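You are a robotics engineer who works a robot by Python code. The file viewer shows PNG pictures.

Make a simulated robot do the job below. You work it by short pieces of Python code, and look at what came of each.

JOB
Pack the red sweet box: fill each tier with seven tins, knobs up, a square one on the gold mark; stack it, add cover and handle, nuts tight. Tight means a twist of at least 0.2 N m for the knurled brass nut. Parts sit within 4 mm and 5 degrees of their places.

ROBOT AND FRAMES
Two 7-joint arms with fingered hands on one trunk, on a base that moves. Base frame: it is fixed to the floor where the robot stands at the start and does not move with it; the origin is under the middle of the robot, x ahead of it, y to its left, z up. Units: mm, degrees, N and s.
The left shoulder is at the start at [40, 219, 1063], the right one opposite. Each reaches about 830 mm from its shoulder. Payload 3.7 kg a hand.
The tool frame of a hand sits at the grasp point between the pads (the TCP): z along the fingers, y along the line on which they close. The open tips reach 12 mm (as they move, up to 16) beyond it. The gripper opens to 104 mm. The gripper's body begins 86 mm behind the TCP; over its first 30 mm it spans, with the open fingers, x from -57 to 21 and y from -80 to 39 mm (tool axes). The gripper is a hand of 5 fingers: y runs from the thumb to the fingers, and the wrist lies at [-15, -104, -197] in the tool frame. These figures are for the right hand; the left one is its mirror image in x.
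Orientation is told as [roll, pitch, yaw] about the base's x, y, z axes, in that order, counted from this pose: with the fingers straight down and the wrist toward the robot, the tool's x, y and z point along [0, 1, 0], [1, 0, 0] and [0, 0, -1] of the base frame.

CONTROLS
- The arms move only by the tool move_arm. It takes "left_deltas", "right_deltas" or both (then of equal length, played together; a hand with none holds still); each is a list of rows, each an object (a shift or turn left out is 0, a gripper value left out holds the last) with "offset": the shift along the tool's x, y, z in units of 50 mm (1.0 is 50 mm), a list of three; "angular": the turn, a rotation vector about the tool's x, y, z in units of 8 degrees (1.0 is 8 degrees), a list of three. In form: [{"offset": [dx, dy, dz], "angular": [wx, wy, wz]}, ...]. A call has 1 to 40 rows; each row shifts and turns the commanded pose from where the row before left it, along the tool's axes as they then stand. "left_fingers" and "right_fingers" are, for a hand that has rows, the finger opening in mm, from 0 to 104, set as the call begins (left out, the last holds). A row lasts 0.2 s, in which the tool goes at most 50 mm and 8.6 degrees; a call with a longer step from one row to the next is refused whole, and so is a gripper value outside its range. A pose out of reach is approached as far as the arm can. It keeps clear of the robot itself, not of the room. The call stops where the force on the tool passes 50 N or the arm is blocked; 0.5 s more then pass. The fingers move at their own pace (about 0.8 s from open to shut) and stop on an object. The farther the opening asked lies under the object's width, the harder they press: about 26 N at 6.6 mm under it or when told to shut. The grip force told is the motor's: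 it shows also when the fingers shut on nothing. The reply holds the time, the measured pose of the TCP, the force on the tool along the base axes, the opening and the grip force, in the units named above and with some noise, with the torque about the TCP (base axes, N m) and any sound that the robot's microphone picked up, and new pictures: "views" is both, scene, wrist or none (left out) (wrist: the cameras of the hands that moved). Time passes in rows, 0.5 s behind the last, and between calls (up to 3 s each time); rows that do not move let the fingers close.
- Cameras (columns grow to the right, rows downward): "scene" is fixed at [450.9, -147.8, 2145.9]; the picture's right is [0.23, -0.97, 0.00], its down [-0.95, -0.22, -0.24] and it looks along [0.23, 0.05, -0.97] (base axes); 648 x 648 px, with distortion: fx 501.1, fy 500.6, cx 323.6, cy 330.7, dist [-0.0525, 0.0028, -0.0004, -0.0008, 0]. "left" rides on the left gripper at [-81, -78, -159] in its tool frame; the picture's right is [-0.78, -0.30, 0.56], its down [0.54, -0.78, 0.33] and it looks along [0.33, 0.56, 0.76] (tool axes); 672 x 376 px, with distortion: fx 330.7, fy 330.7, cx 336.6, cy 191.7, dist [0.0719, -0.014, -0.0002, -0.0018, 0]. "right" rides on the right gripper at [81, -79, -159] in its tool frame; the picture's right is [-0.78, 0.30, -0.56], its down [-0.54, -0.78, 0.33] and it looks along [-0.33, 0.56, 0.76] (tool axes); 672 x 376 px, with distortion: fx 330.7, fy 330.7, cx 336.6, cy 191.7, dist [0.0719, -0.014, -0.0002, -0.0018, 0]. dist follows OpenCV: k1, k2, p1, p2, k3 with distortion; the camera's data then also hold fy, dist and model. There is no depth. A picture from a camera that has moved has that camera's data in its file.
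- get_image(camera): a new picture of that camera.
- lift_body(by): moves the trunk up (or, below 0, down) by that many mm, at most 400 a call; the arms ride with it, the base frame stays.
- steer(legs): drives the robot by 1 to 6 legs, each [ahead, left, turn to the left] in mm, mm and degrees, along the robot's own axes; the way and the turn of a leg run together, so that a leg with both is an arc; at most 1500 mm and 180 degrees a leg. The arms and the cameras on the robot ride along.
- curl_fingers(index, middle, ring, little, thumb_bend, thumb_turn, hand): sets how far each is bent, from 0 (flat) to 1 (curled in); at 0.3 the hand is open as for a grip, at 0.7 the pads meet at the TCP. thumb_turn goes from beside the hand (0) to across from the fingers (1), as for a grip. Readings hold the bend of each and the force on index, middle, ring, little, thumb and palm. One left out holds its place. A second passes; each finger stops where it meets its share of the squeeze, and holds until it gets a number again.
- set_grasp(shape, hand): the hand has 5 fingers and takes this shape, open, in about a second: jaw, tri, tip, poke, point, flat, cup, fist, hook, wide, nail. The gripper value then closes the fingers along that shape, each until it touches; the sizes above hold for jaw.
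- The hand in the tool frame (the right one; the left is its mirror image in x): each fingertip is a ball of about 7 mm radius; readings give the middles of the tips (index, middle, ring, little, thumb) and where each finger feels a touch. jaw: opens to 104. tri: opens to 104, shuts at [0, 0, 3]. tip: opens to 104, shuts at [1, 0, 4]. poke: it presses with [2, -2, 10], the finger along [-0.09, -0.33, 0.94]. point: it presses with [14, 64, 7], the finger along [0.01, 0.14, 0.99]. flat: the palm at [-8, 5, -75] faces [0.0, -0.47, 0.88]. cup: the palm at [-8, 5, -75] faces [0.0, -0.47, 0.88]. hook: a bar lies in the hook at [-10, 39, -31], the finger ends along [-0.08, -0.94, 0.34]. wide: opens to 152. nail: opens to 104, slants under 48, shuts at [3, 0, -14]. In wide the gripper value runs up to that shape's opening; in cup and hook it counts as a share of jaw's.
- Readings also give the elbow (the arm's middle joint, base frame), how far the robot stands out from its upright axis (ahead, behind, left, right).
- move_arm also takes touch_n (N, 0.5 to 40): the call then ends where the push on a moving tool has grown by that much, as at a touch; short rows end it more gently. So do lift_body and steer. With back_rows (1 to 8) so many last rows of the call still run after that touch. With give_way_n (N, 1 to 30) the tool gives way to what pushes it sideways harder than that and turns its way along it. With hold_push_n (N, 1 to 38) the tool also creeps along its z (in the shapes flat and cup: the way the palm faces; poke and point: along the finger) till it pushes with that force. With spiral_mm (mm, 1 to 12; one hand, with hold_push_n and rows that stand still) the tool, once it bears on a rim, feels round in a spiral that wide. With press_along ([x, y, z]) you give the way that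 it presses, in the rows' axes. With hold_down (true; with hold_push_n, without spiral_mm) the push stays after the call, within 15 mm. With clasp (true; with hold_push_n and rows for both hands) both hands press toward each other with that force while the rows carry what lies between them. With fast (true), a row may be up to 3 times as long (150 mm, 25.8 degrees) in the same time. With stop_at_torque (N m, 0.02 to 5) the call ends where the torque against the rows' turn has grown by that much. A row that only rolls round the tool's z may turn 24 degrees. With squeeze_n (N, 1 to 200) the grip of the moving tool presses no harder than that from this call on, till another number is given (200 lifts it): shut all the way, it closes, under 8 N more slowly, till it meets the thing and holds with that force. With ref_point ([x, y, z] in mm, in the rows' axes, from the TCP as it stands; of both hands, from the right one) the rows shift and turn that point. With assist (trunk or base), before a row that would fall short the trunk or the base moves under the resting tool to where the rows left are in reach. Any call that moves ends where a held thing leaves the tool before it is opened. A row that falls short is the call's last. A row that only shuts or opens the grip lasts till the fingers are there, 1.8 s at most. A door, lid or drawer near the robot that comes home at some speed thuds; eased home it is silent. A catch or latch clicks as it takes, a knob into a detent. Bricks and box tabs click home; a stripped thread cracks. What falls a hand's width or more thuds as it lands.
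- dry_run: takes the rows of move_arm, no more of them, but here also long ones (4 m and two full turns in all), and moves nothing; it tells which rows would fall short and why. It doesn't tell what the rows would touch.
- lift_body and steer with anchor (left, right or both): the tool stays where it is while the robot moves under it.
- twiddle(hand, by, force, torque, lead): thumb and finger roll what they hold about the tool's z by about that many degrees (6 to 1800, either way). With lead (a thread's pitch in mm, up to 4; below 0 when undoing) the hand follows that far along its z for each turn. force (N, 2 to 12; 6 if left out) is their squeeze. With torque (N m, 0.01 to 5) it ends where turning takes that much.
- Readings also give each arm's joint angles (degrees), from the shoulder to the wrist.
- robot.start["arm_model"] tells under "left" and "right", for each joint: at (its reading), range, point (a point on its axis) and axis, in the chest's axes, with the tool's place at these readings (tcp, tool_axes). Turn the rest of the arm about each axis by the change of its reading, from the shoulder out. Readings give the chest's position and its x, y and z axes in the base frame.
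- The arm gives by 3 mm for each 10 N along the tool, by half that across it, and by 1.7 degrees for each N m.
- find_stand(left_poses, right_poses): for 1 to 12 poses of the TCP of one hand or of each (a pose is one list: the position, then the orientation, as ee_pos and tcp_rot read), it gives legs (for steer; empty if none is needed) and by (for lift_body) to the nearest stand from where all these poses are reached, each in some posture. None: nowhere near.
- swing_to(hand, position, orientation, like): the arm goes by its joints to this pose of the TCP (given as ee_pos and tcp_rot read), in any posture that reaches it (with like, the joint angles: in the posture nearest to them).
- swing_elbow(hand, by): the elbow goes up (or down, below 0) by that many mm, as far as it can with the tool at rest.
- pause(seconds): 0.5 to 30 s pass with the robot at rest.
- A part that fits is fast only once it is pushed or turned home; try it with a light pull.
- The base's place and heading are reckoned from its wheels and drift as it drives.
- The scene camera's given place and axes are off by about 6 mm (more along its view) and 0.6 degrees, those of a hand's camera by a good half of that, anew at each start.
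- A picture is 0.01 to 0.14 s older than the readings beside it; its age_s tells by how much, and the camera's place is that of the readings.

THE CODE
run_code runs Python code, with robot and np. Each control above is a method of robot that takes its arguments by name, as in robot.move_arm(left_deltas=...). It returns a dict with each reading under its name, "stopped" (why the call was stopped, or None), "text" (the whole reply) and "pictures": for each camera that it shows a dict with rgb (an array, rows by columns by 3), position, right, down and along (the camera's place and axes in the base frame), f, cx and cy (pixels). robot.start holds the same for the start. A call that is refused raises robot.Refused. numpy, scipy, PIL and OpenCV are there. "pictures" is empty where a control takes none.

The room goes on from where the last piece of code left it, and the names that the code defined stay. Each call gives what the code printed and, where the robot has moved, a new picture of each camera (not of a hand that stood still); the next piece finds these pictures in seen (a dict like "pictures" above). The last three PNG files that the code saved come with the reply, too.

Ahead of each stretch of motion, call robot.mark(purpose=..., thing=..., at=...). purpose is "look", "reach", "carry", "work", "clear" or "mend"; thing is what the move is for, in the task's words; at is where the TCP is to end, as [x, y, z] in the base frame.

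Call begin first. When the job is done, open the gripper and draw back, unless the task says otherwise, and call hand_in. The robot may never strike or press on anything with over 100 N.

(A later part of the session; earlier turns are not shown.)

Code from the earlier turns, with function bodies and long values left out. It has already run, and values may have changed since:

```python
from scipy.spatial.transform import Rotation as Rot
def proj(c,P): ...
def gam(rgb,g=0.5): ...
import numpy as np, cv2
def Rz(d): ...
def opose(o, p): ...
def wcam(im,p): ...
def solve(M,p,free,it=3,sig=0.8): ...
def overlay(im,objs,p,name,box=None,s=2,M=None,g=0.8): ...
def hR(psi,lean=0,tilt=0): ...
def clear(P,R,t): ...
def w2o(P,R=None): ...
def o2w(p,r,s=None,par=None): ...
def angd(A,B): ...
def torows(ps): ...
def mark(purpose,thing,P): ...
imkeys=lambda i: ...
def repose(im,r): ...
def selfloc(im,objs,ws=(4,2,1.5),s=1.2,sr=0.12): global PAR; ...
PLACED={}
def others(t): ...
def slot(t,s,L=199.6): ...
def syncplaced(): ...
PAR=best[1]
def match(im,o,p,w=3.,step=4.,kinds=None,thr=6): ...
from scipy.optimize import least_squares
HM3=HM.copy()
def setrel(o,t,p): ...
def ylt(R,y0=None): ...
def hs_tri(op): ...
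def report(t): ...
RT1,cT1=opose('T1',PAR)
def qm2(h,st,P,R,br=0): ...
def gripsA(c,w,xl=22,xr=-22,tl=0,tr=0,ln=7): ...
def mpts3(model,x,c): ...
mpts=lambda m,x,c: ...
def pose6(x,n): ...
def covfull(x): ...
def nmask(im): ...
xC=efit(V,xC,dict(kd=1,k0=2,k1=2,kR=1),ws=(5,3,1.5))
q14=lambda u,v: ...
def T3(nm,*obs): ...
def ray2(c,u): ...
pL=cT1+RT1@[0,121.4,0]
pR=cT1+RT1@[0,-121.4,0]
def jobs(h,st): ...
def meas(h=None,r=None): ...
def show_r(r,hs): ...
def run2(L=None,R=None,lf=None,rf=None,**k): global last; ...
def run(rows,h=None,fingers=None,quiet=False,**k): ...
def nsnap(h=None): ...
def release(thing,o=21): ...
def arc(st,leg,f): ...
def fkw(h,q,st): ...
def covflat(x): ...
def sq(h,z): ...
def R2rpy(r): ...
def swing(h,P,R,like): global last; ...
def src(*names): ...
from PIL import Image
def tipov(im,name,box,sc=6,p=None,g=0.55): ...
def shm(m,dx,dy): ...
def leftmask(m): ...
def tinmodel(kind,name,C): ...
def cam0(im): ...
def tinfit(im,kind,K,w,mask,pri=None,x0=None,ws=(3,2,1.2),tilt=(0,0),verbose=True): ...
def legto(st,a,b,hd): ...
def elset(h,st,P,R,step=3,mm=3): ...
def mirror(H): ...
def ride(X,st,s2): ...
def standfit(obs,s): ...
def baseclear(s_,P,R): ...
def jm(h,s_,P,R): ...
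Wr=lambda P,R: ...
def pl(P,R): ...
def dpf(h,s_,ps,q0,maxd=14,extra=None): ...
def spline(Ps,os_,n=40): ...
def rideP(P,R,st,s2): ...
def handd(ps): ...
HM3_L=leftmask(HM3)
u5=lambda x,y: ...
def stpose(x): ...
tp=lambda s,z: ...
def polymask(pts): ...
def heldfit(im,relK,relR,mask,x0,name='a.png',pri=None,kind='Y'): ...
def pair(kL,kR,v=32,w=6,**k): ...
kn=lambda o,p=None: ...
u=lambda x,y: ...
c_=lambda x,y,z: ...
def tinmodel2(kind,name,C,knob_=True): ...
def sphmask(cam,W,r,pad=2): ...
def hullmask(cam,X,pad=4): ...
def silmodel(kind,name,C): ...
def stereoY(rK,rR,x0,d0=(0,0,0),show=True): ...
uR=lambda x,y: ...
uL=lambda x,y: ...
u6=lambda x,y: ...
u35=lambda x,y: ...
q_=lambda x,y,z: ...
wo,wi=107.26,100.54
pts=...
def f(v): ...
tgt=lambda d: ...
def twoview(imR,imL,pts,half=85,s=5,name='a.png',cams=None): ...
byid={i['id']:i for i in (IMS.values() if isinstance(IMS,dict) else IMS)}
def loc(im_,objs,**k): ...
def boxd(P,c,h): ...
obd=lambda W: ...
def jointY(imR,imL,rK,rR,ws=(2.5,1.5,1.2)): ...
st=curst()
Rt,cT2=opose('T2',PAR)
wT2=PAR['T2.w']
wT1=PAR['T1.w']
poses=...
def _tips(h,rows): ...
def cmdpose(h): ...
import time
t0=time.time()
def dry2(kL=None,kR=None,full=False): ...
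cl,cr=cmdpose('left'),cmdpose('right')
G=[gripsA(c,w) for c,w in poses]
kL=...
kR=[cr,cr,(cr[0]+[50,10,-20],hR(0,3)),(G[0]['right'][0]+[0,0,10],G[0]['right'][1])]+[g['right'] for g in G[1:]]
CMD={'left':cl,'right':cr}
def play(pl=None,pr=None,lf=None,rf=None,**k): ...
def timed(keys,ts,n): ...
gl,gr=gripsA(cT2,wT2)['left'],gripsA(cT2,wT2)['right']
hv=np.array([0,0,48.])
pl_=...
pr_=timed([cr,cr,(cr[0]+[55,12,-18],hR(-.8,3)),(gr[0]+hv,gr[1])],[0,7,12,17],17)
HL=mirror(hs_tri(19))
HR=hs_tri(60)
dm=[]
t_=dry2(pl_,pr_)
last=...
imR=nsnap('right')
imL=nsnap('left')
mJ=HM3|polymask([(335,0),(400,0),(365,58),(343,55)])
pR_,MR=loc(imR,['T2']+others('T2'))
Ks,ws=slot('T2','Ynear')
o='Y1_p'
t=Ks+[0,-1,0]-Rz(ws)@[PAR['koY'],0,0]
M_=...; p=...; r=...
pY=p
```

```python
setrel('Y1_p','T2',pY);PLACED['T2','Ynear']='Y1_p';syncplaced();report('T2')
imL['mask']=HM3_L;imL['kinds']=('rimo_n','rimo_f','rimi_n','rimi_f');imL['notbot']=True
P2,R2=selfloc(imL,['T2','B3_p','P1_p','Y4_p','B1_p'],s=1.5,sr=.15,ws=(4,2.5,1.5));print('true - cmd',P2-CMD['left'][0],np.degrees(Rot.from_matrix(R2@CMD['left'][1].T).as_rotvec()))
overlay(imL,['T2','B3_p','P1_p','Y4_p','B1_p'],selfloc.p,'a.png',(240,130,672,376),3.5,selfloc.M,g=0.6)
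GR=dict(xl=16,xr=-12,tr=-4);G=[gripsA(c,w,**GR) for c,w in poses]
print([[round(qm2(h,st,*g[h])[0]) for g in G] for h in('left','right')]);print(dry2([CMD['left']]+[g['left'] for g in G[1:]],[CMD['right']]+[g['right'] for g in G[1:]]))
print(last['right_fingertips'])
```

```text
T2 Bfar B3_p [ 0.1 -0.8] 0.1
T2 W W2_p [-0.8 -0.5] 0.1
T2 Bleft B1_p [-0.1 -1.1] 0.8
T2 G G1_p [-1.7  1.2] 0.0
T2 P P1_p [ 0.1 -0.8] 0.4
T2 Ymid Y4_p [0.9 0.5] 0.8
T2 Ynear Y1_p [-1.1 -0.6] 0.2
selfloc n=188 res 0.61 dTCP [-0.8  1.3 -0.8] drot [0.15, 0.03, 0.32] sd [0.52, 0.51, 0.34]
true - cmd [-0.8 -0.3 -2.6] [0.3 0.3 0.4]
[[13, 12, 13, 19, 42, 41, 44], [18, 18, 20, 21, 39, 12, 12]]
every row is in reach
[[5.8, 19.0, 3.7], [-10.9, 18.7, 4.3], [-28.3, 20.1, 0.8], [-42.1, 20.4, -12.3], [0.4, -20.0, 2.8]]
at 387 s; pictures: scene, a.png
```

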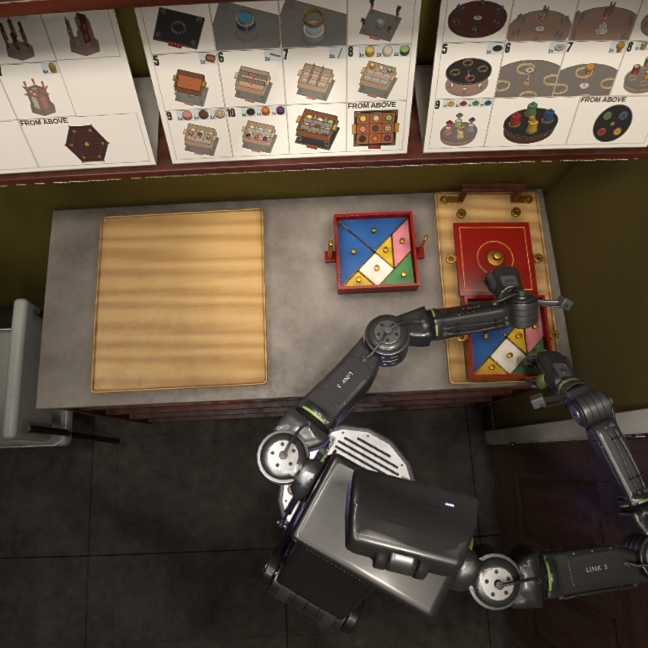

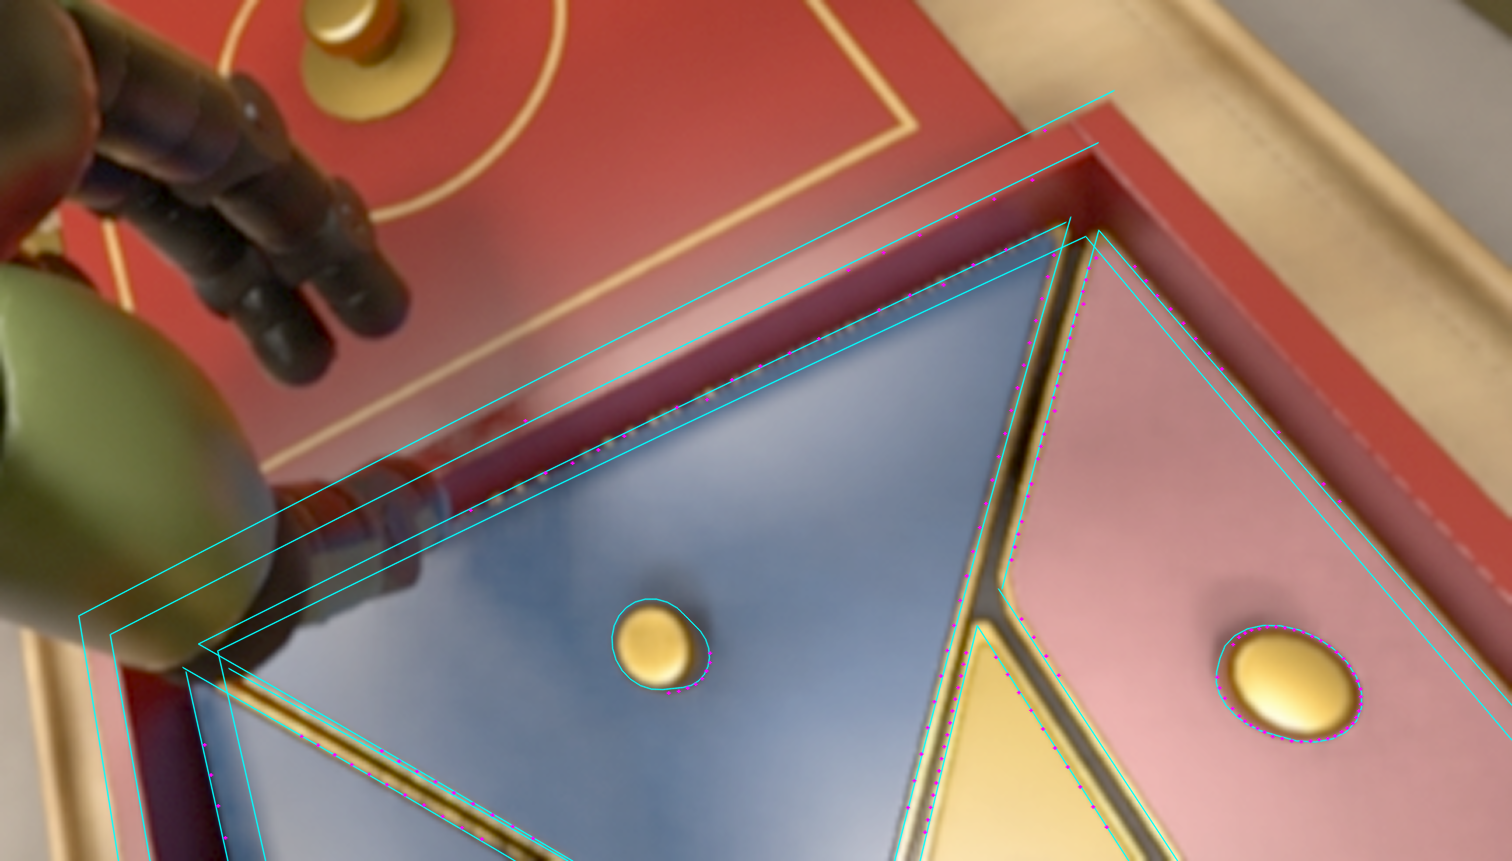

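```python
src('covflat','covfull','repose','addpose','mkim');print(xC)
Image.fromarray(gam(imL['c']['rgb'][0:376,200:672],0.65)).resize((1888,1504),Image.BICUBIC).save('a.png')
print(imL['c'].keys(),imL.keys())
```

```text
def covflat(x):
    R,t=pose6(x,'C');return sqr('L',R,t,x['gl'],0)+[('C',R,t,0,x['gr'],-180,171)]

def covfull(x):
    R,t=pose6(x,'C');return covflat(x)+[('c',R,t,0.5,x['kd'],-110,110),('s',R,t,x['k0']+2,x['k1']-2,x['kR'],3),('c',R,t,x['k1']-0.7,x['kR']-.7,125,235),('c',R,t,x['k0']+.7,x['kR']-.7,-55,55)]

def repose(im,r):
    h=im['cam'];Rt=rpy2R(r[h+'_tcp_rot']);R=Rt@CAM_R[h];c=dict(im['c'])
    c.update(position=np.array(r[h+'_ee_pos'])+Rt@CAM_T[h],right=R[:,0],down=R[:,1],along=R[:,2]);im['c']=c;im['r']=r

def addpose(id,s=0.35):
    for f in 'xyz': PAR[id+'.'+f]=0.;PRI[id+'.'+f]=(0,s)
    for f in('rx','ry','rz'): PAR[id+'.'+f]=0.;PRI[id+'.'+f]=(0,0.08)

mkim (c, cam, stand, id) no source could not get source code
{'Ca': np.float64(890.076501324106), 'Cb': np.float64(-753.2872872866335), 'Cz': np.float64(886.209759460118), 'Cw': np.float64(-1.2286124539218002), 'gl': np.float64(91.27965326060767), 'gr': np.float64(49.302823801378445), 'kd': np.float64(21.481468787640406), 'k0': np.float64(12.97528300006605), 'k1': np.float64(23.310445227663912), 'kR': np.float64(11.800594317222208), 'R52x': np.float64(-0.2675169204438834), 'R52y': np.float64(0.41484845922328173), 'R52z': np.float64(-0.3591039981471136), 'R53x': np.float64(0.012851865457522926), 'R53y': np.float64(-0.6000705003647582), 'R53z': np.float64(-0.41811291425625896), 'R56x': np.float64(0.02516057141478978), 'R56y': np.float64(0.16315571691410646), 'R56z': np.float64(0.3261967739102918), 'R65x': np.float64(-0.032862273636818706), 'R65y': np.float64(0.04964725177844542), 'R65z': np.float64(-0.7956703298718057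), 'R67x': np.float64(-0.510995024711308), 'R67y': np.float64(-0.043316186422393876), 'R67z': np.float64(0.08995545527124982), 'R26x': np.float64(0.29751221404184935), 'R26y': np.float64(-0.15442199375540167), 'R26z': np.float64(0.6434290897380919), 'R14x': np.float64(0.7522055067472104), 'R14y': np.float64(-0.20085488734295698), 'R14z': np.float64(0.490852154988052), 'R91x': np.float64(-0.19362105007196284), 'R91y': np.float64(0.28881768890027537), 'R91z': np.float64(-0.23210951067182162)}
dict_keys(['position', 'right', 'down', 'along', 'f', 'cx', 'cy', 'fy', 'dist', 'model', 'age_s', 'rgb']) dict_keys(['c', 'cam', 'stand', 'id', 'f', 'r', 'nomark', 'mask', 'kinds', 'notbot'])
at 387 s; pictures: a.png
```

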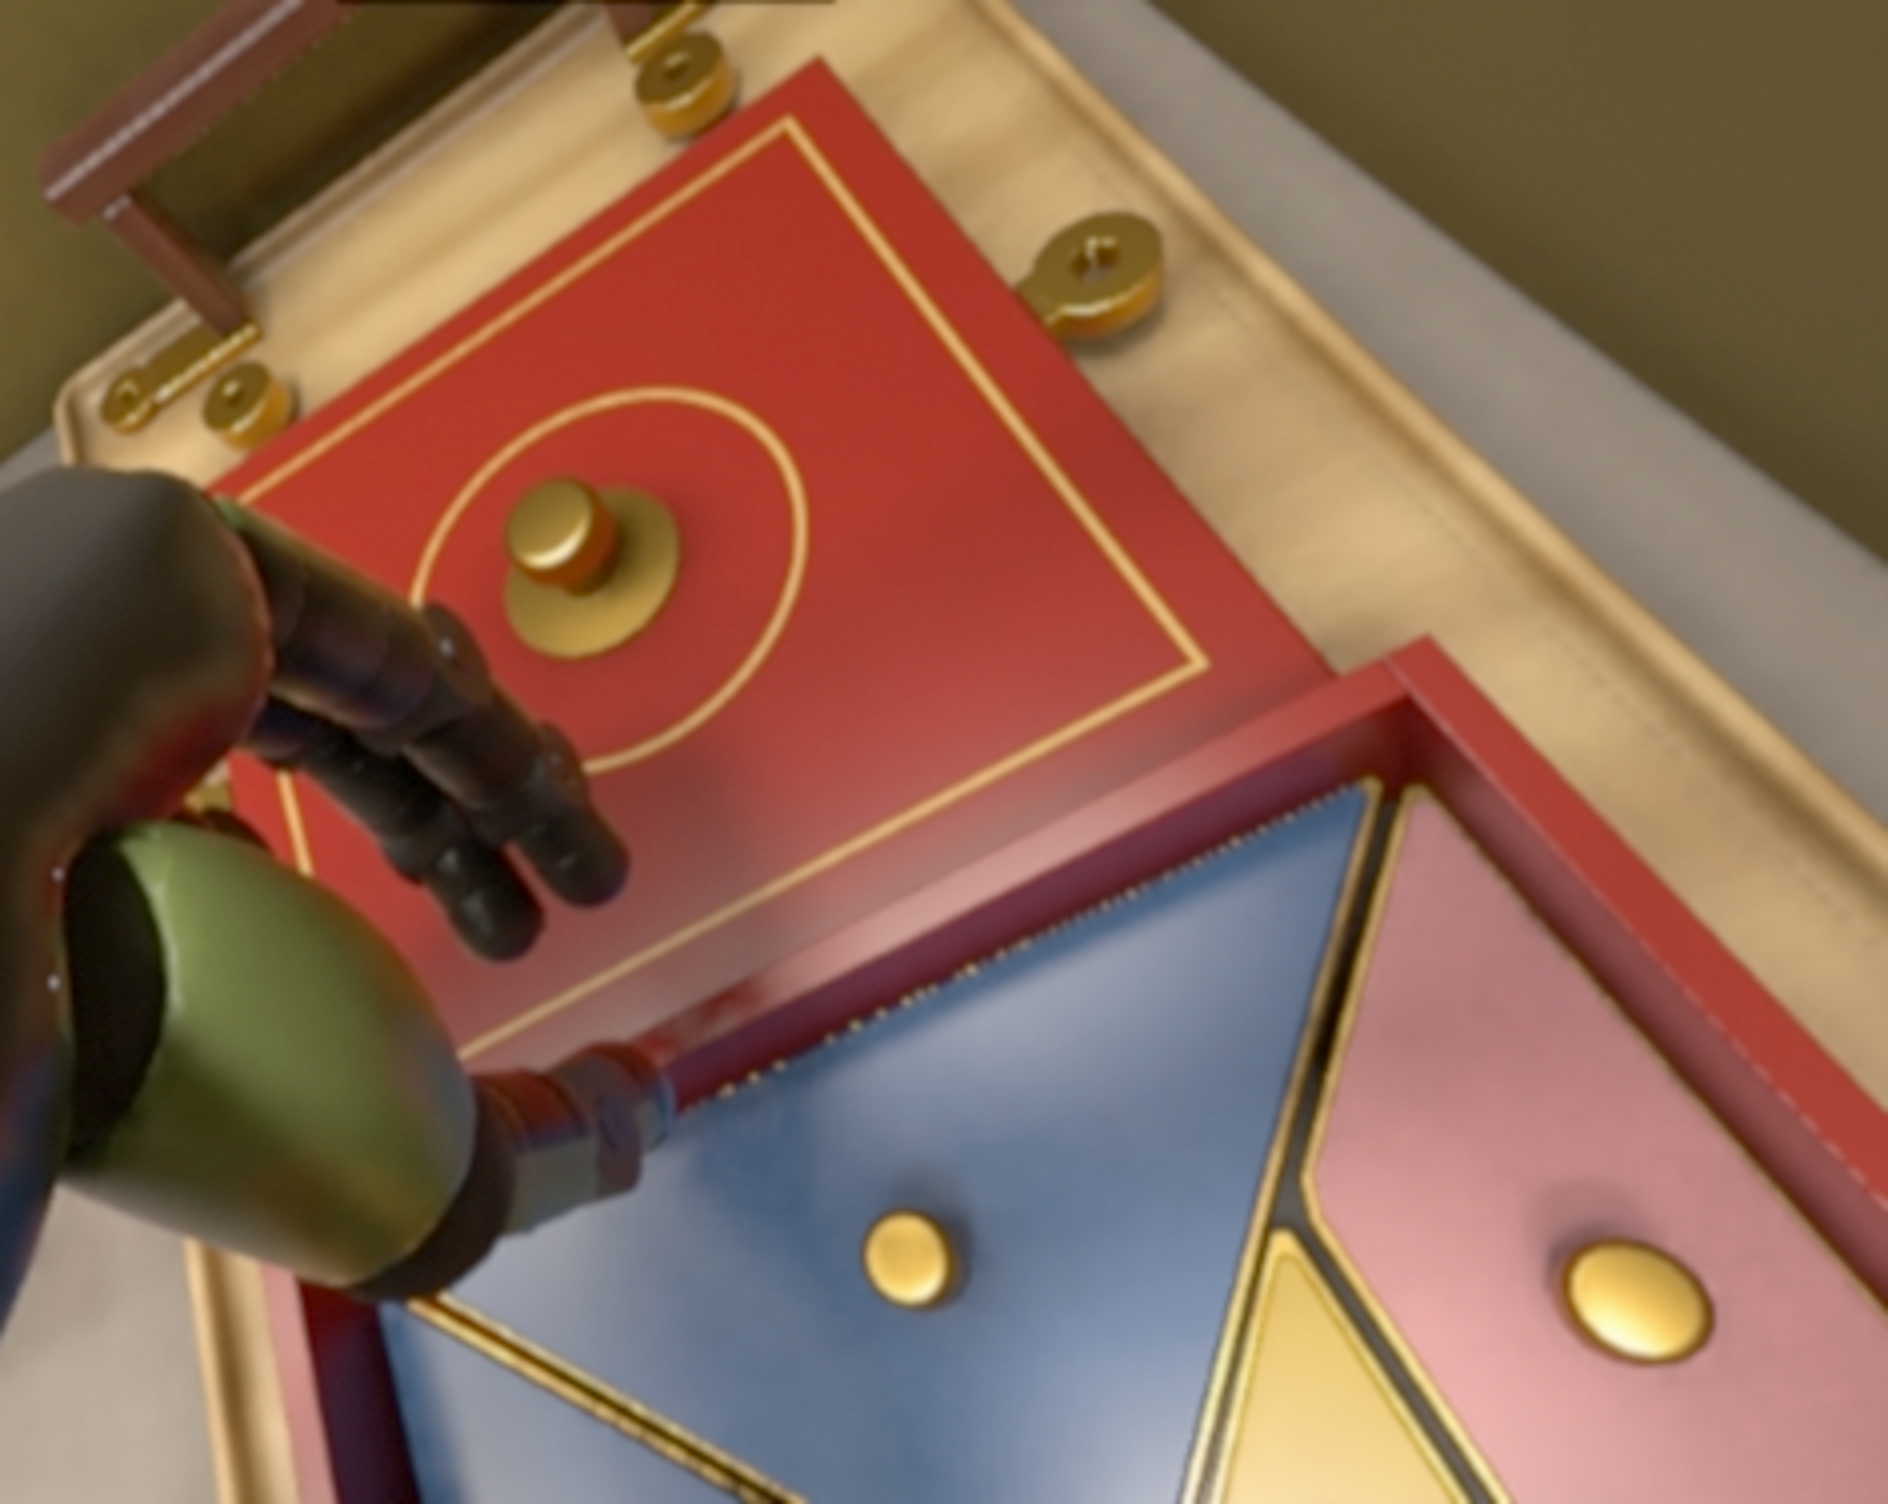

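```python
def usecmd(im,pose=None):
    h=im['cam'];p_,r_=w2o(*(pose or CMD[h]));r=dict(im['r']);r[h+'_ee_pos']=list(p_);r[h+'_tcp_rot']=list(R2rpy(r_));repose(im,r);return im
def csnap(h): return usecmd(nsnap(h))
usecmd(imL);usecmd(imR);imHovL,imHovR=imL,imR
u4=lambda x,y:np.array([200+x/4-.5,y/4-.5]);RC,cC=pose6(xC,'C');k_c=lambda x,y,z:cC+RC@[x,y,z];gl_=xC['gl']
ptsH=[(k_c(gl_,-gl_,0),u4(790,122)),(k_c(-gl_,-gl_,0),u4(1203,663)),(k_c(0,0,23.3),u4(553,520)),(q_(wo,-wo,0),u4(1428,636)),(q_(wi,-wi,0),u4(1411,698)),(kn('B3_p'),u4(906,1258)),(kn('P1_p'),u4(1637,1300)),(np.array([1029.9,-675.4,881]),u4(237,397)),(np.array([1029.9,-833.3,881]),u4(678,72)),(k_c(0,-121.4,0),u4(1097,260))]
def pnp(im_,pts,s=3,sr=.5):
    ks=imkeys(im_['id'])
    def f(v):
        p=dict(PAR);p.update(zip(ks,v-10));c=wcam(im_,p);return np.r_[np.concatenate([proj(c,X[None])[0]-uv for X,uv in pts])/0.5,(v-10)/[s,s,s,sr,sr,sr]]
    r=least_squares(f,np.full(6,10.),diff_step=1e-4);print(im_['id'],(r.x-10).round(2).tolist(),(r.fun[:-6]*.5).round(1));return dict(zip(ks,r.x-10))
d=pnp(imL,ptsH);d=pnp(byid['L116'],pts)
```

```text
L124 [0.02, -0.42, -0.48, -0.06, 0.09, 0.19] [ 0.5 -0.2  0.1  0.4 -0.7 -0.3  0.5 -0.6  0.4 -1.4  1.3  0.5 -1.6  0.7 -0.7  0.8  0.5 -0.1 -0.1  0.6]
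L116 [-0.53, 0.61, 0.43, -0.07, 0.06, 0.07] [ 0.1  0.3  0.3  0.6  0.4  0.2 -0.3  0.1 -0.2 -1.6 -0.4 -0.6 -0.2  0.1 -0.   0.9]
at 387 s; pictures: none, as the robot has not moved
```

```python
g=gripsA(cT2,wT2,**GR);gl,gr=g['left'],g['right'];cl,cr=CMD['left'],CMD['right']
pl_=timed([cl,(gl[0]+[0,0,34],gl[1]),(gl[0]+[0,0,14],gl[1]),gl],[0,4,7,10],10);pr_=timed([cr,(gr[0]+[0,0,30],gr[1]),(gr[0]+[0,0,13],gr[1]),gr],[0,4,7,10],10)
last=robot.set_grasp(shape='jaw',hand='left');print(last['left_fingertips'])
play(pl_,pr_,lf=24)
print(last['left_fingertips'],last['left_finger forces'],last['right_finger forces'])
```

```text
[[-6.7, 57.9, 3.0], [10.6, 57.8, 4.2], [27.0, 50.3, 1.9], [43.7, 47.9, -15.4], [0.8, -59.0, 0.7]]
L t=390.6 P [ 770.6 -739.7  905.7] ylt [-1.2 -6.9  0.2] F [0.0, 0.2, -0.2] M [0.0, 0.01, -0.01] open 24.2 grip 0.0 [0.0, 0.1, 0.0, 0.1, 0.1, 0.0] q [81, -11, -86, 39, 44, -76, 88] elb [ 606. -408. 1123.]
R t=390.6 P [ 562.1 -762.3  905.8] ylt [-1.2  7.2 -3.7] F [0.0, 0.1, -0.4] M [0.02, 0.02, 0.0] open 23.9 grip 0.1 [0.0, 0.1, 0.0, 0.0, 0.0, 0.0] q [86, 60, -99, 111, 70, -39, 31] elb [ 165. -876. 1155.]
    left meas-cmd [-0.4 -0.8 -0.1] cmd-goal [0. 0. 0.]
    right meas-cmd [-0.7 -0.   0. ] cmd-goal [0. 0. 0.]
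[[-6.7, 19.2, 4.0], [11.1, 19.1, 4.4], [26.7, 20.2, -0.1], [43.3, 21.6, -11.9], [0.1, -19.4, 3.5]] [0.0, 0.1, 0.0, 0.1, 0.1, 0.0] [0.0, 0.1, 0.0, 0.0, 0.0, 0.0]
at 391 s; pictures: scene, right, left
```

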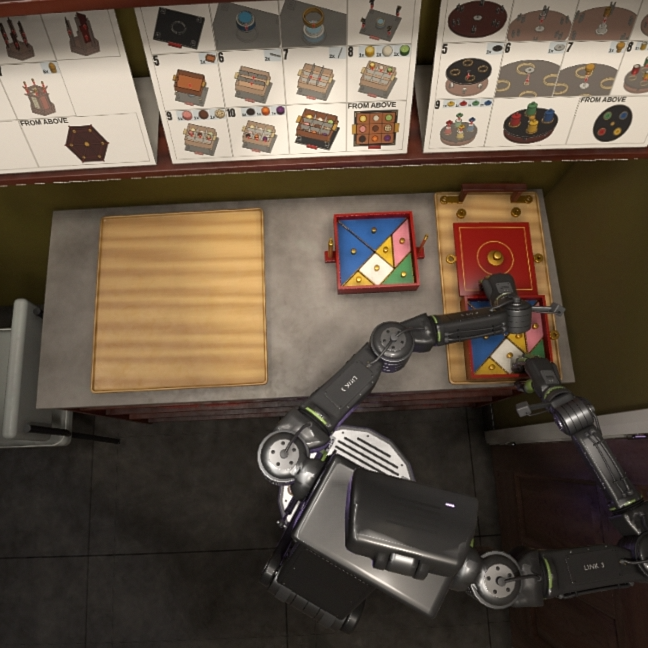

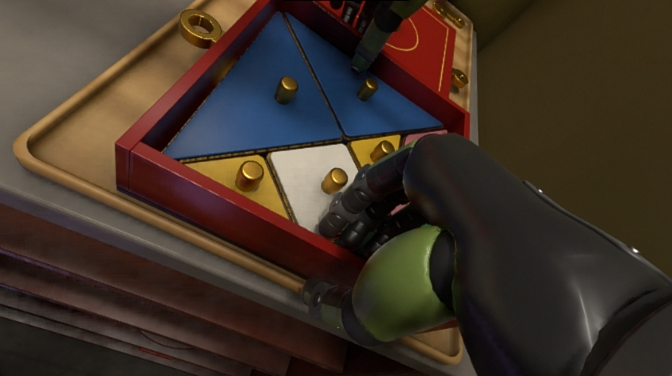

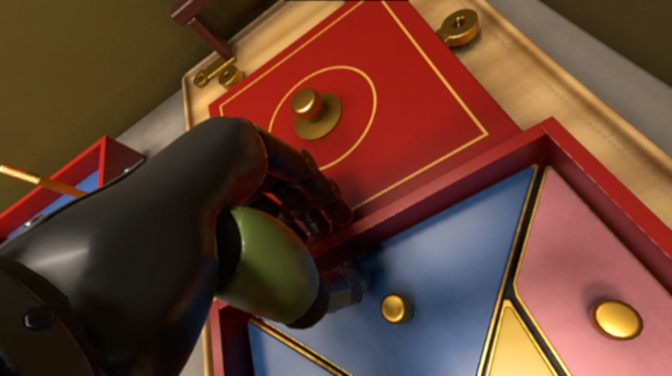

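```python
imPreR=csnap('right');imPreL=csnap('left')
play([CMD['left']]*6,[CMD['right']]*6,lf=0,rf=0,squeeze_n=200)
for h in('left','right'): print(h,last.get(h+'_touch'),last[h+'_fingertips'])
```

```text
L t=392.8 P [ 773.  -738.3  906.7] ylt [-1.7 -7.   0.2] F [1.64, 0.33, 0.19] M [-0.02, -0.05, -0.31] open 0.7 grip 25.9 [13.4, 6.0, 3.9, 3.9, 24.2, 0.0] q [81, -10, -86, 40, 44, -76, 88] elb [ 605. -407. 1126.]
R t=392.8 P [ 562.3 -762.4  905.7] ylt [-0.7  7.1 -3.7] F [0.87, -0.07, 0.18] M [-0.05, -0.02, 0.29] open 2.9 grip 26.0 [11.3, 5.9, 4.1, 3.9, 24.3, 0.0] q [86, 60, -100, 111, 70, -39, 30] elb [ 167. -876. 1155.]
    left meas-cmd [2.  0.6 0.9] cmd-goal [0. 0. 0.]
    right meas-cmd [-0.4 -0.1 -0.1] cmd-goal [0. 0. 0.]
left [[-4.3, 3.0, 4.6], [10.2, 2.9, 4.3], [26.8, 2.6, 1.1], [44.4, 3.4, -11.0], [-0.4, -4.0, 2.7]] [[-3.6, 7.2, 3.9], [9.9, 8.3, 4.3], [26.6, 8.1, -0.7], [44.0, 6.8, -11.0], [0.2, -7.8, 2.9]]
right [[6.2, 3.6, 2.4], [-9.5, 3.7, 2.9], [-27.7, 4.4, -0.4], [-41.6, 5.5, -12.1], [-0.1, -3.2, 2.9]] [[5.9, 8.6, 2.8], [-10.1, 8.5, 2.6], [-27.7, 8.6, 0.3], [-43.0, 8.8, -11.8], [0.0, -8.1, 2.4]]
at 393 s; pictures: scene, right, left
```

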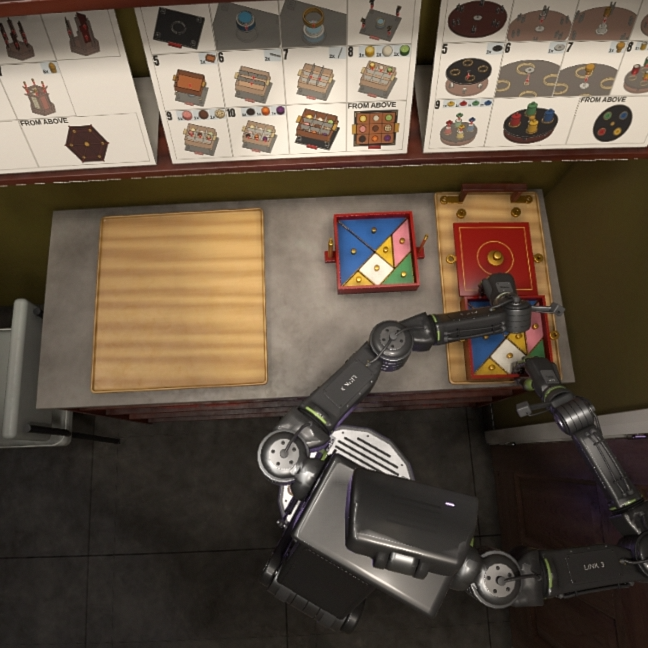

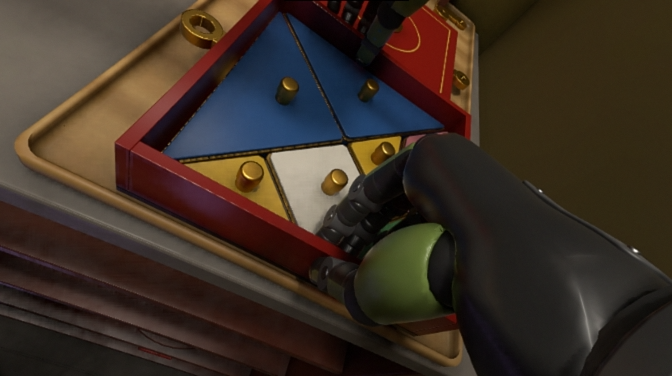

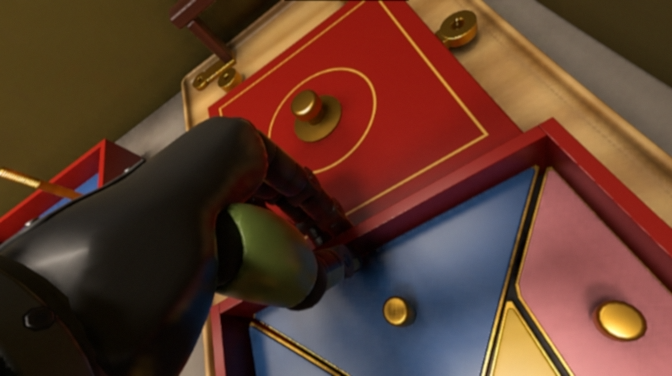

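```python
TC=(cT2.copy(),Rz(wT2));GRIP={h:(TC[1].T@(CMD[h][0]-TC[0]),TC[1].T@CMD[h][1]) for h in CMD}
def both(ps): return [[(c+R@GRIP[h][0],R@GRIP[h][1]) for c,R in ps] for h in('left','right')]
ps=timed([TC,(TC[0]+[0,0,25],TC[1])],[0,7],7);mark('carry','upper tier onto the lower one',cT1+[103.9,16,39])
play(*both(ps));TC=ps[-1]
for h in('left','right'): print(h,last.get(h+'_touch'))
imR=csnap('right');imL=csnap('left')
A=np.hstack([imPreR['c']['rgb'][:,:470],imR['c']['rgb'][:,:470]]);Image.fromarray(gam(A,.6)).resize((1880,752),Image.BICUBIC).save('a.png')
```

```text
L t=394.6 P [ 770.9 -739.8  931.7] ylt [-1.6 -7.   0.2] F [0.4, 0.7, -4.1] M [-0.07, 0.01, -0.31] open 0.7 grip 25.9 [12.6, 5.2, 3.4, 4.3, 24.4, 0.0] q [83, -9, -84, 42, 44, -79, 88] elb [ 608. -403. 1134.]
R t=394.6 P [ 562.4 -761.8  931.4] ylt [-0.8  7.3 -3.6] F [-0.9, -2.2, -5.1] M [0.02, 0.05, 0.26] open 2.7 grip 25.9 [10.8, 5.6, 3.2, 3.6, 24.7, 0.0] q [88, 61, -98, 112, 74, -42, 29] elb [ 163. -873. 1161.]
    left meas-cmd [-0.1 -0.9  0.9] cmd-goal [0. 0. 0.]
    right meas-cmd [-0.3  0.5  0.6] cmd-goal [0. 0. 0.]
left [[-3.8, 3.0, 3.6], [10.6, 2.6, 4.0], [26.8, 3.1, 0.3], [43.4, 1.3, -11.2], [0.1, -4.0, 2.5]]
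right [[6.2, 4.1, 2.2], [-9.8, 4.5, 2.3], [-27.5, 4.8, -0.5], [-43.4, 4.6, -12.3], [0.0, -3.5, 3.2]]
at 395 s; pictures: scene, right, left, a.png
```

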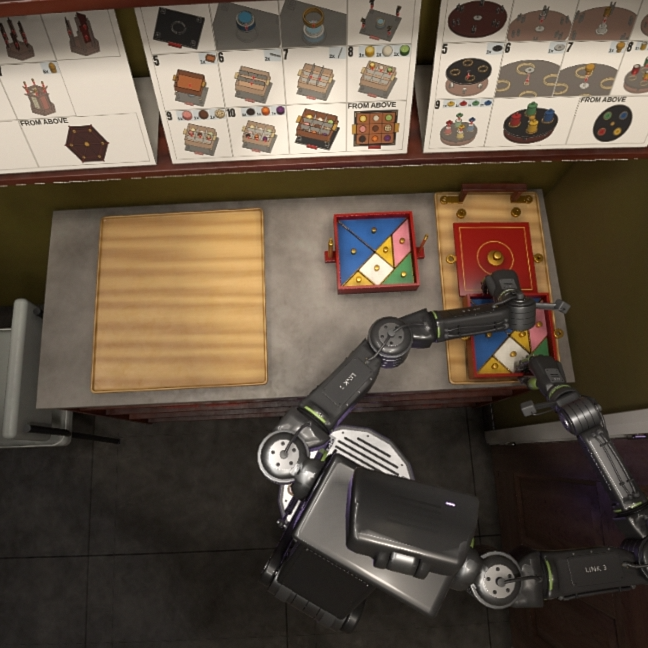

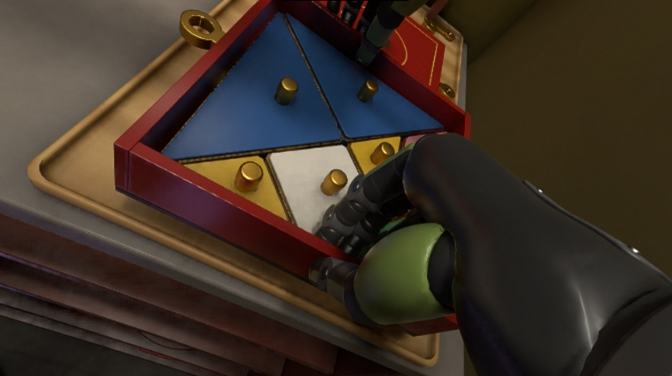

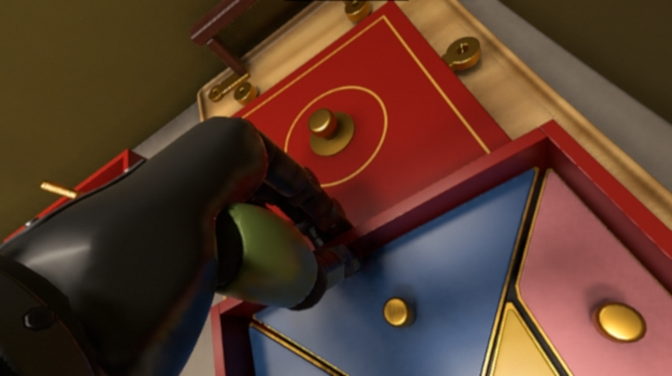

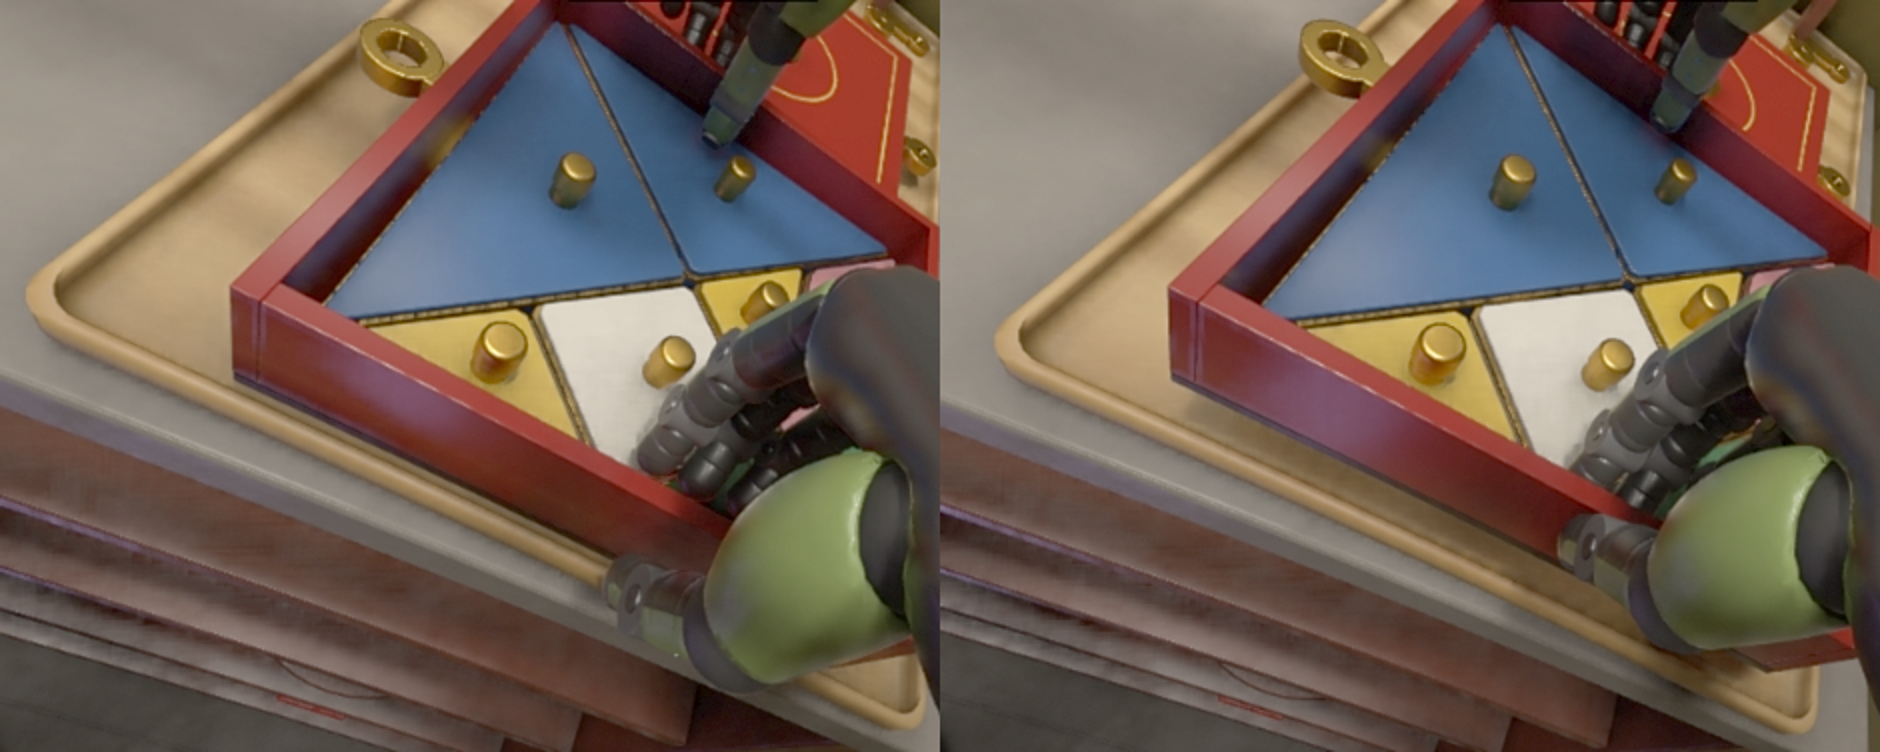

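```python
R1=Rz(wT1);c1=lambda z:np.array([cT1[0],cT1[1],z])
keys=[TC,(np.array([685,-728,1010.]),Rz(-1.1)),(np.array([765,-620,1047.]),Rz(-.5)),(np.array([885,-462,1048.]),Rz(.4)),(c1(1046),R1),(c1(1016),R1)]
ps=timed(keys,[0,7,13,21,26,31],31);pl_,pr_=both(ps)
print([round(np.linalg.norm(a[0]-b[0])) for a,b in zip(ps[:-1],ps[1:])])
def postgap(c,R):
    o=[]
    for pp in(pL,pR):
        W=(np.array([[pp[0],pp[1],z] for z in(989,975,960,945)])-c)@R;o.append((boxd(W,(0,0,-23.5),np.array([107.3,107.3,23.5]))-[3,4,6.4,6.4]).min())
    return round(min(o))
print(pL,pR,[postgap(*p) for p in ps]);t_=dry2(pl_,pr_);print(t_)
if t_.startswith('every'):
    play(pl_,pr_);TC=ps[-1]
    for h in('left','right'): print(h,last.get(h+'_touch'))
```

```text
[3, 8, 12, 14, 15, 14, 12, 14, 21, 25, 28, 28, 25, 25, 27, 28, 28, 27, 25, 21, 16, 14, 13, 11, 8, 3, 4, 8, 9, 7, 3]
[ 915.1 -302.3  910.7] [ 917.7 -545.1  910.7] [168, 167, 165, 162, 157, 152, 146, 139, 129, 113, 94, 73, 57, 43, 29, 15, 9, 9, 9, 9, 9, 9, 9, 9, 10, 13, 14, 12, 11, 11, 10, 10]
every row is in reach
L t=396.0 P [ 773.8 -733.4  960.9] ylt [-1.3 -7.   0.1] F [0.5, 0.1, -0.5] M [0.02, 0.02, -0.03] open 0.0 grip 25.8 [0.1, 0.0, 0.1, 0.0, 0.0, 0.0] q [85, -8, -82, 45, 45, -82, 87] elb [ 618. -399. 1148.]
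R t=396.0 P [ 566.  -756.5  956.3] ylt [-1.1  7.2 -3.6] F [-0.6, 0.2, -5.8] M [-0.03, 0.04, 0.01] open 1.5 grip 26.0 [16.5, 5.6, 4.3, 0.1, 25.4, 0.0] q [91, 60, -96, 112, 76, -46, 30] elb [ 169. -875. 1173.]
  STOP: stopped in row 5 (left hand): the held thing left the tool; the commanded pose is now the measured one
    left meas-cmd [-1.3 -0.6  1. ] cmd-goal [-245.  -326.2  -48.1]
    right meas-cmd [-1.2 -0.9 -0.5] cmd-goal [-245.4 -318.7  -51.2]
left None
right [[11.5, 5.4, 3.6], [-10.4, 4.2, 3.5], [-28.3, 3.7, -0.9], None, [1.9, -2.6, 4.0]]
at 396 s; pictures: scene, right, left
```

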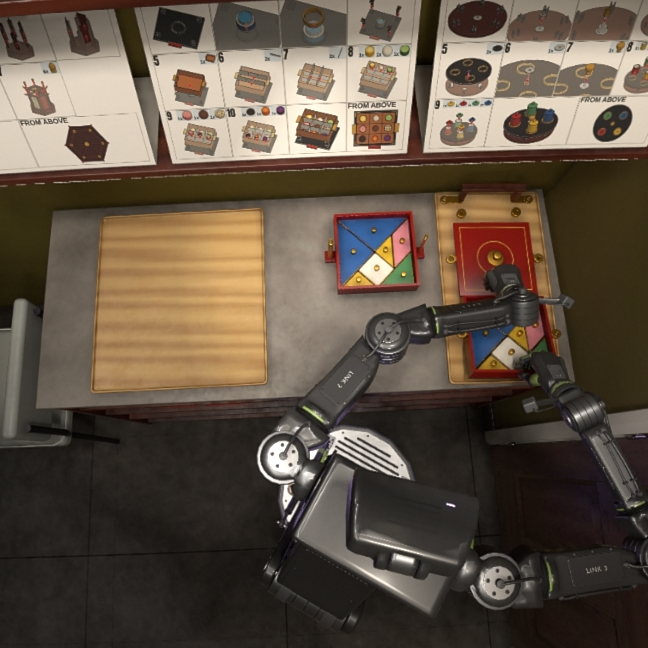

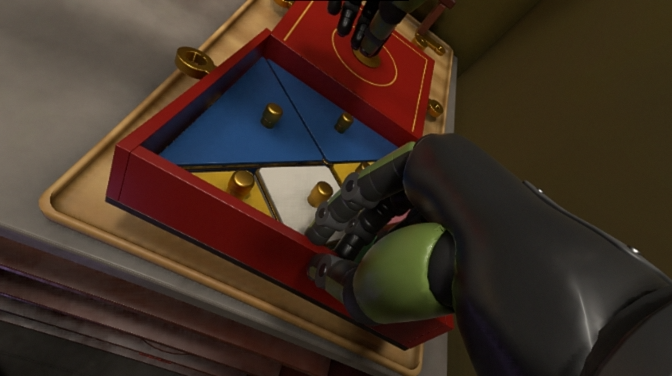

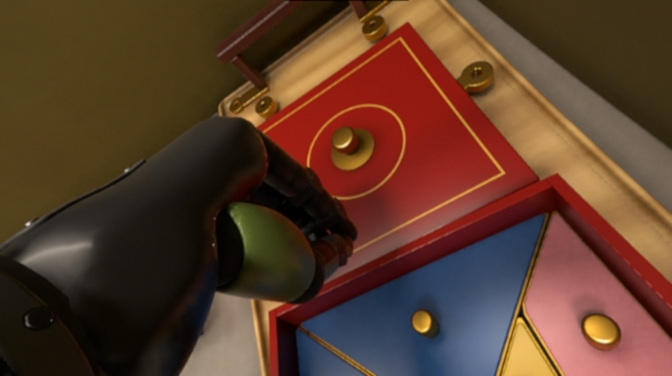

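```python
print(last['text'])
imL_lift,imR_lift=imL,imR
imR=csnap('right');imL=csnap('left')
Image.fromarray(gam(imR['c']['rgb'][:,30:500],.6)).resize((1645,1316),Image.BICUBIC).save('a.png')
A=np.hstack([imPreL['c']['rgb'][150:330,250:420],imL_lift['c']['rgb'][150:330,250:420],imL['c']['rgb'][150:330,250:420]]);Image.fromarray(gam(A,.45)).resize((2040,720),Image.BICUBIC).save('b.png')
A=np.hstack([imPreR['c']['rgb'][0:100,310:430],imR_lift['c']['rgb'][0:100,310:430],imR['c']['rgb'][0:100,310:430]]);Image.fromarray(gam(A,.45)).resize((1980,550),Image.BICUBIC).save('c.png')
```

```text
clock: 396.0
left_ee_pos: [957.7, -478.6, 960.9]
left_tcp_rot: [-7.0, 0.1, 15.4]
left_force: [0.5, 0.1, -0.5]
left_moment: [0.02, 0.02, -0.03]
left_opening: 0.0
left_grasp_force: 25.8
left_shape: jaw
left_bend: [0.7, 0.71, 0.72, 0.71, 0.73, 1.0]
left_finger forces: [0.1, 0.0, 0.1, 0.0, 0.0, 0.0]
left_fingertips: [[-5.3, 6.8, 4.4], [11.1, 2.5, 1.9], [27.4, 2.7, -2.9], [42.0, 4.0, -12.2], [0.3, 1.0, -0.3]]
left_joint angles: [85.3, -7.8, -82.4, 44.8, 44.7, -81.6, 86.7]
left_elbow: [712.4, -203.2, 1148.4]
right_ee_pos: [765.3, -560.4, 956.3]
right_tcp_rot: [7.2, -3.6, 15.1]
right_force: [-0.6, 0.2, -5.8]
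right_moment: [-0.03, 0.04, 0.01]
right_opening: 1.5
right_grasp_force: 26.0
right_shape: jaw
right_bend: [0.67, 0.69, 0.69, 0.71, 0.7, 1.0]
right_finger forces: [16.5, 5.6, 4.3, 0.1, 25.4, 0.0]
right_fingertips: [[11.6, 8.8, 4.0], [-9.7, 8.9, 4.9], [-27.7, 8.6, 0.3], [-41.9, 7.2, -13.4], [3.3, -7.2, 1.1]]
right_touch: [[11.5, 5.4, 3.6], [-10.4, 4.2, 3.5], [-28.3, 3.7, -0.9], -, [1.9, -2.6, 4.0]]
right_joint angles: [90.6, 60.0, -95.5, 112.4, 75.5, -45.6, 30.3]
right_elbow: [419.0, -788.4, 1173.0]
left joints allow a turn about the tool's z of: [100.0, -10.0]
right joints allow a turn about the tool's z of: [120.0, -180.0]
trunk travel left (down, up): [-408.0, 64.0]
robot x, y, heading: [330.7, -265.3, -14.8]
stands out: [697.0, 337.0, 277.0, 555.0]
chest position: [335.8, -268.5, 1170.2]
chest axes: [[0.9669, -0.2551, -0.0033], [0.2551, 0.9669, 0.0025], [0.0026, -0.0033, 1.0]]
stopped in row 5 (left hand): the held thing left the tool; the commanded pose is now the measured one
at 396 s; pictures: a.png, c.png
```

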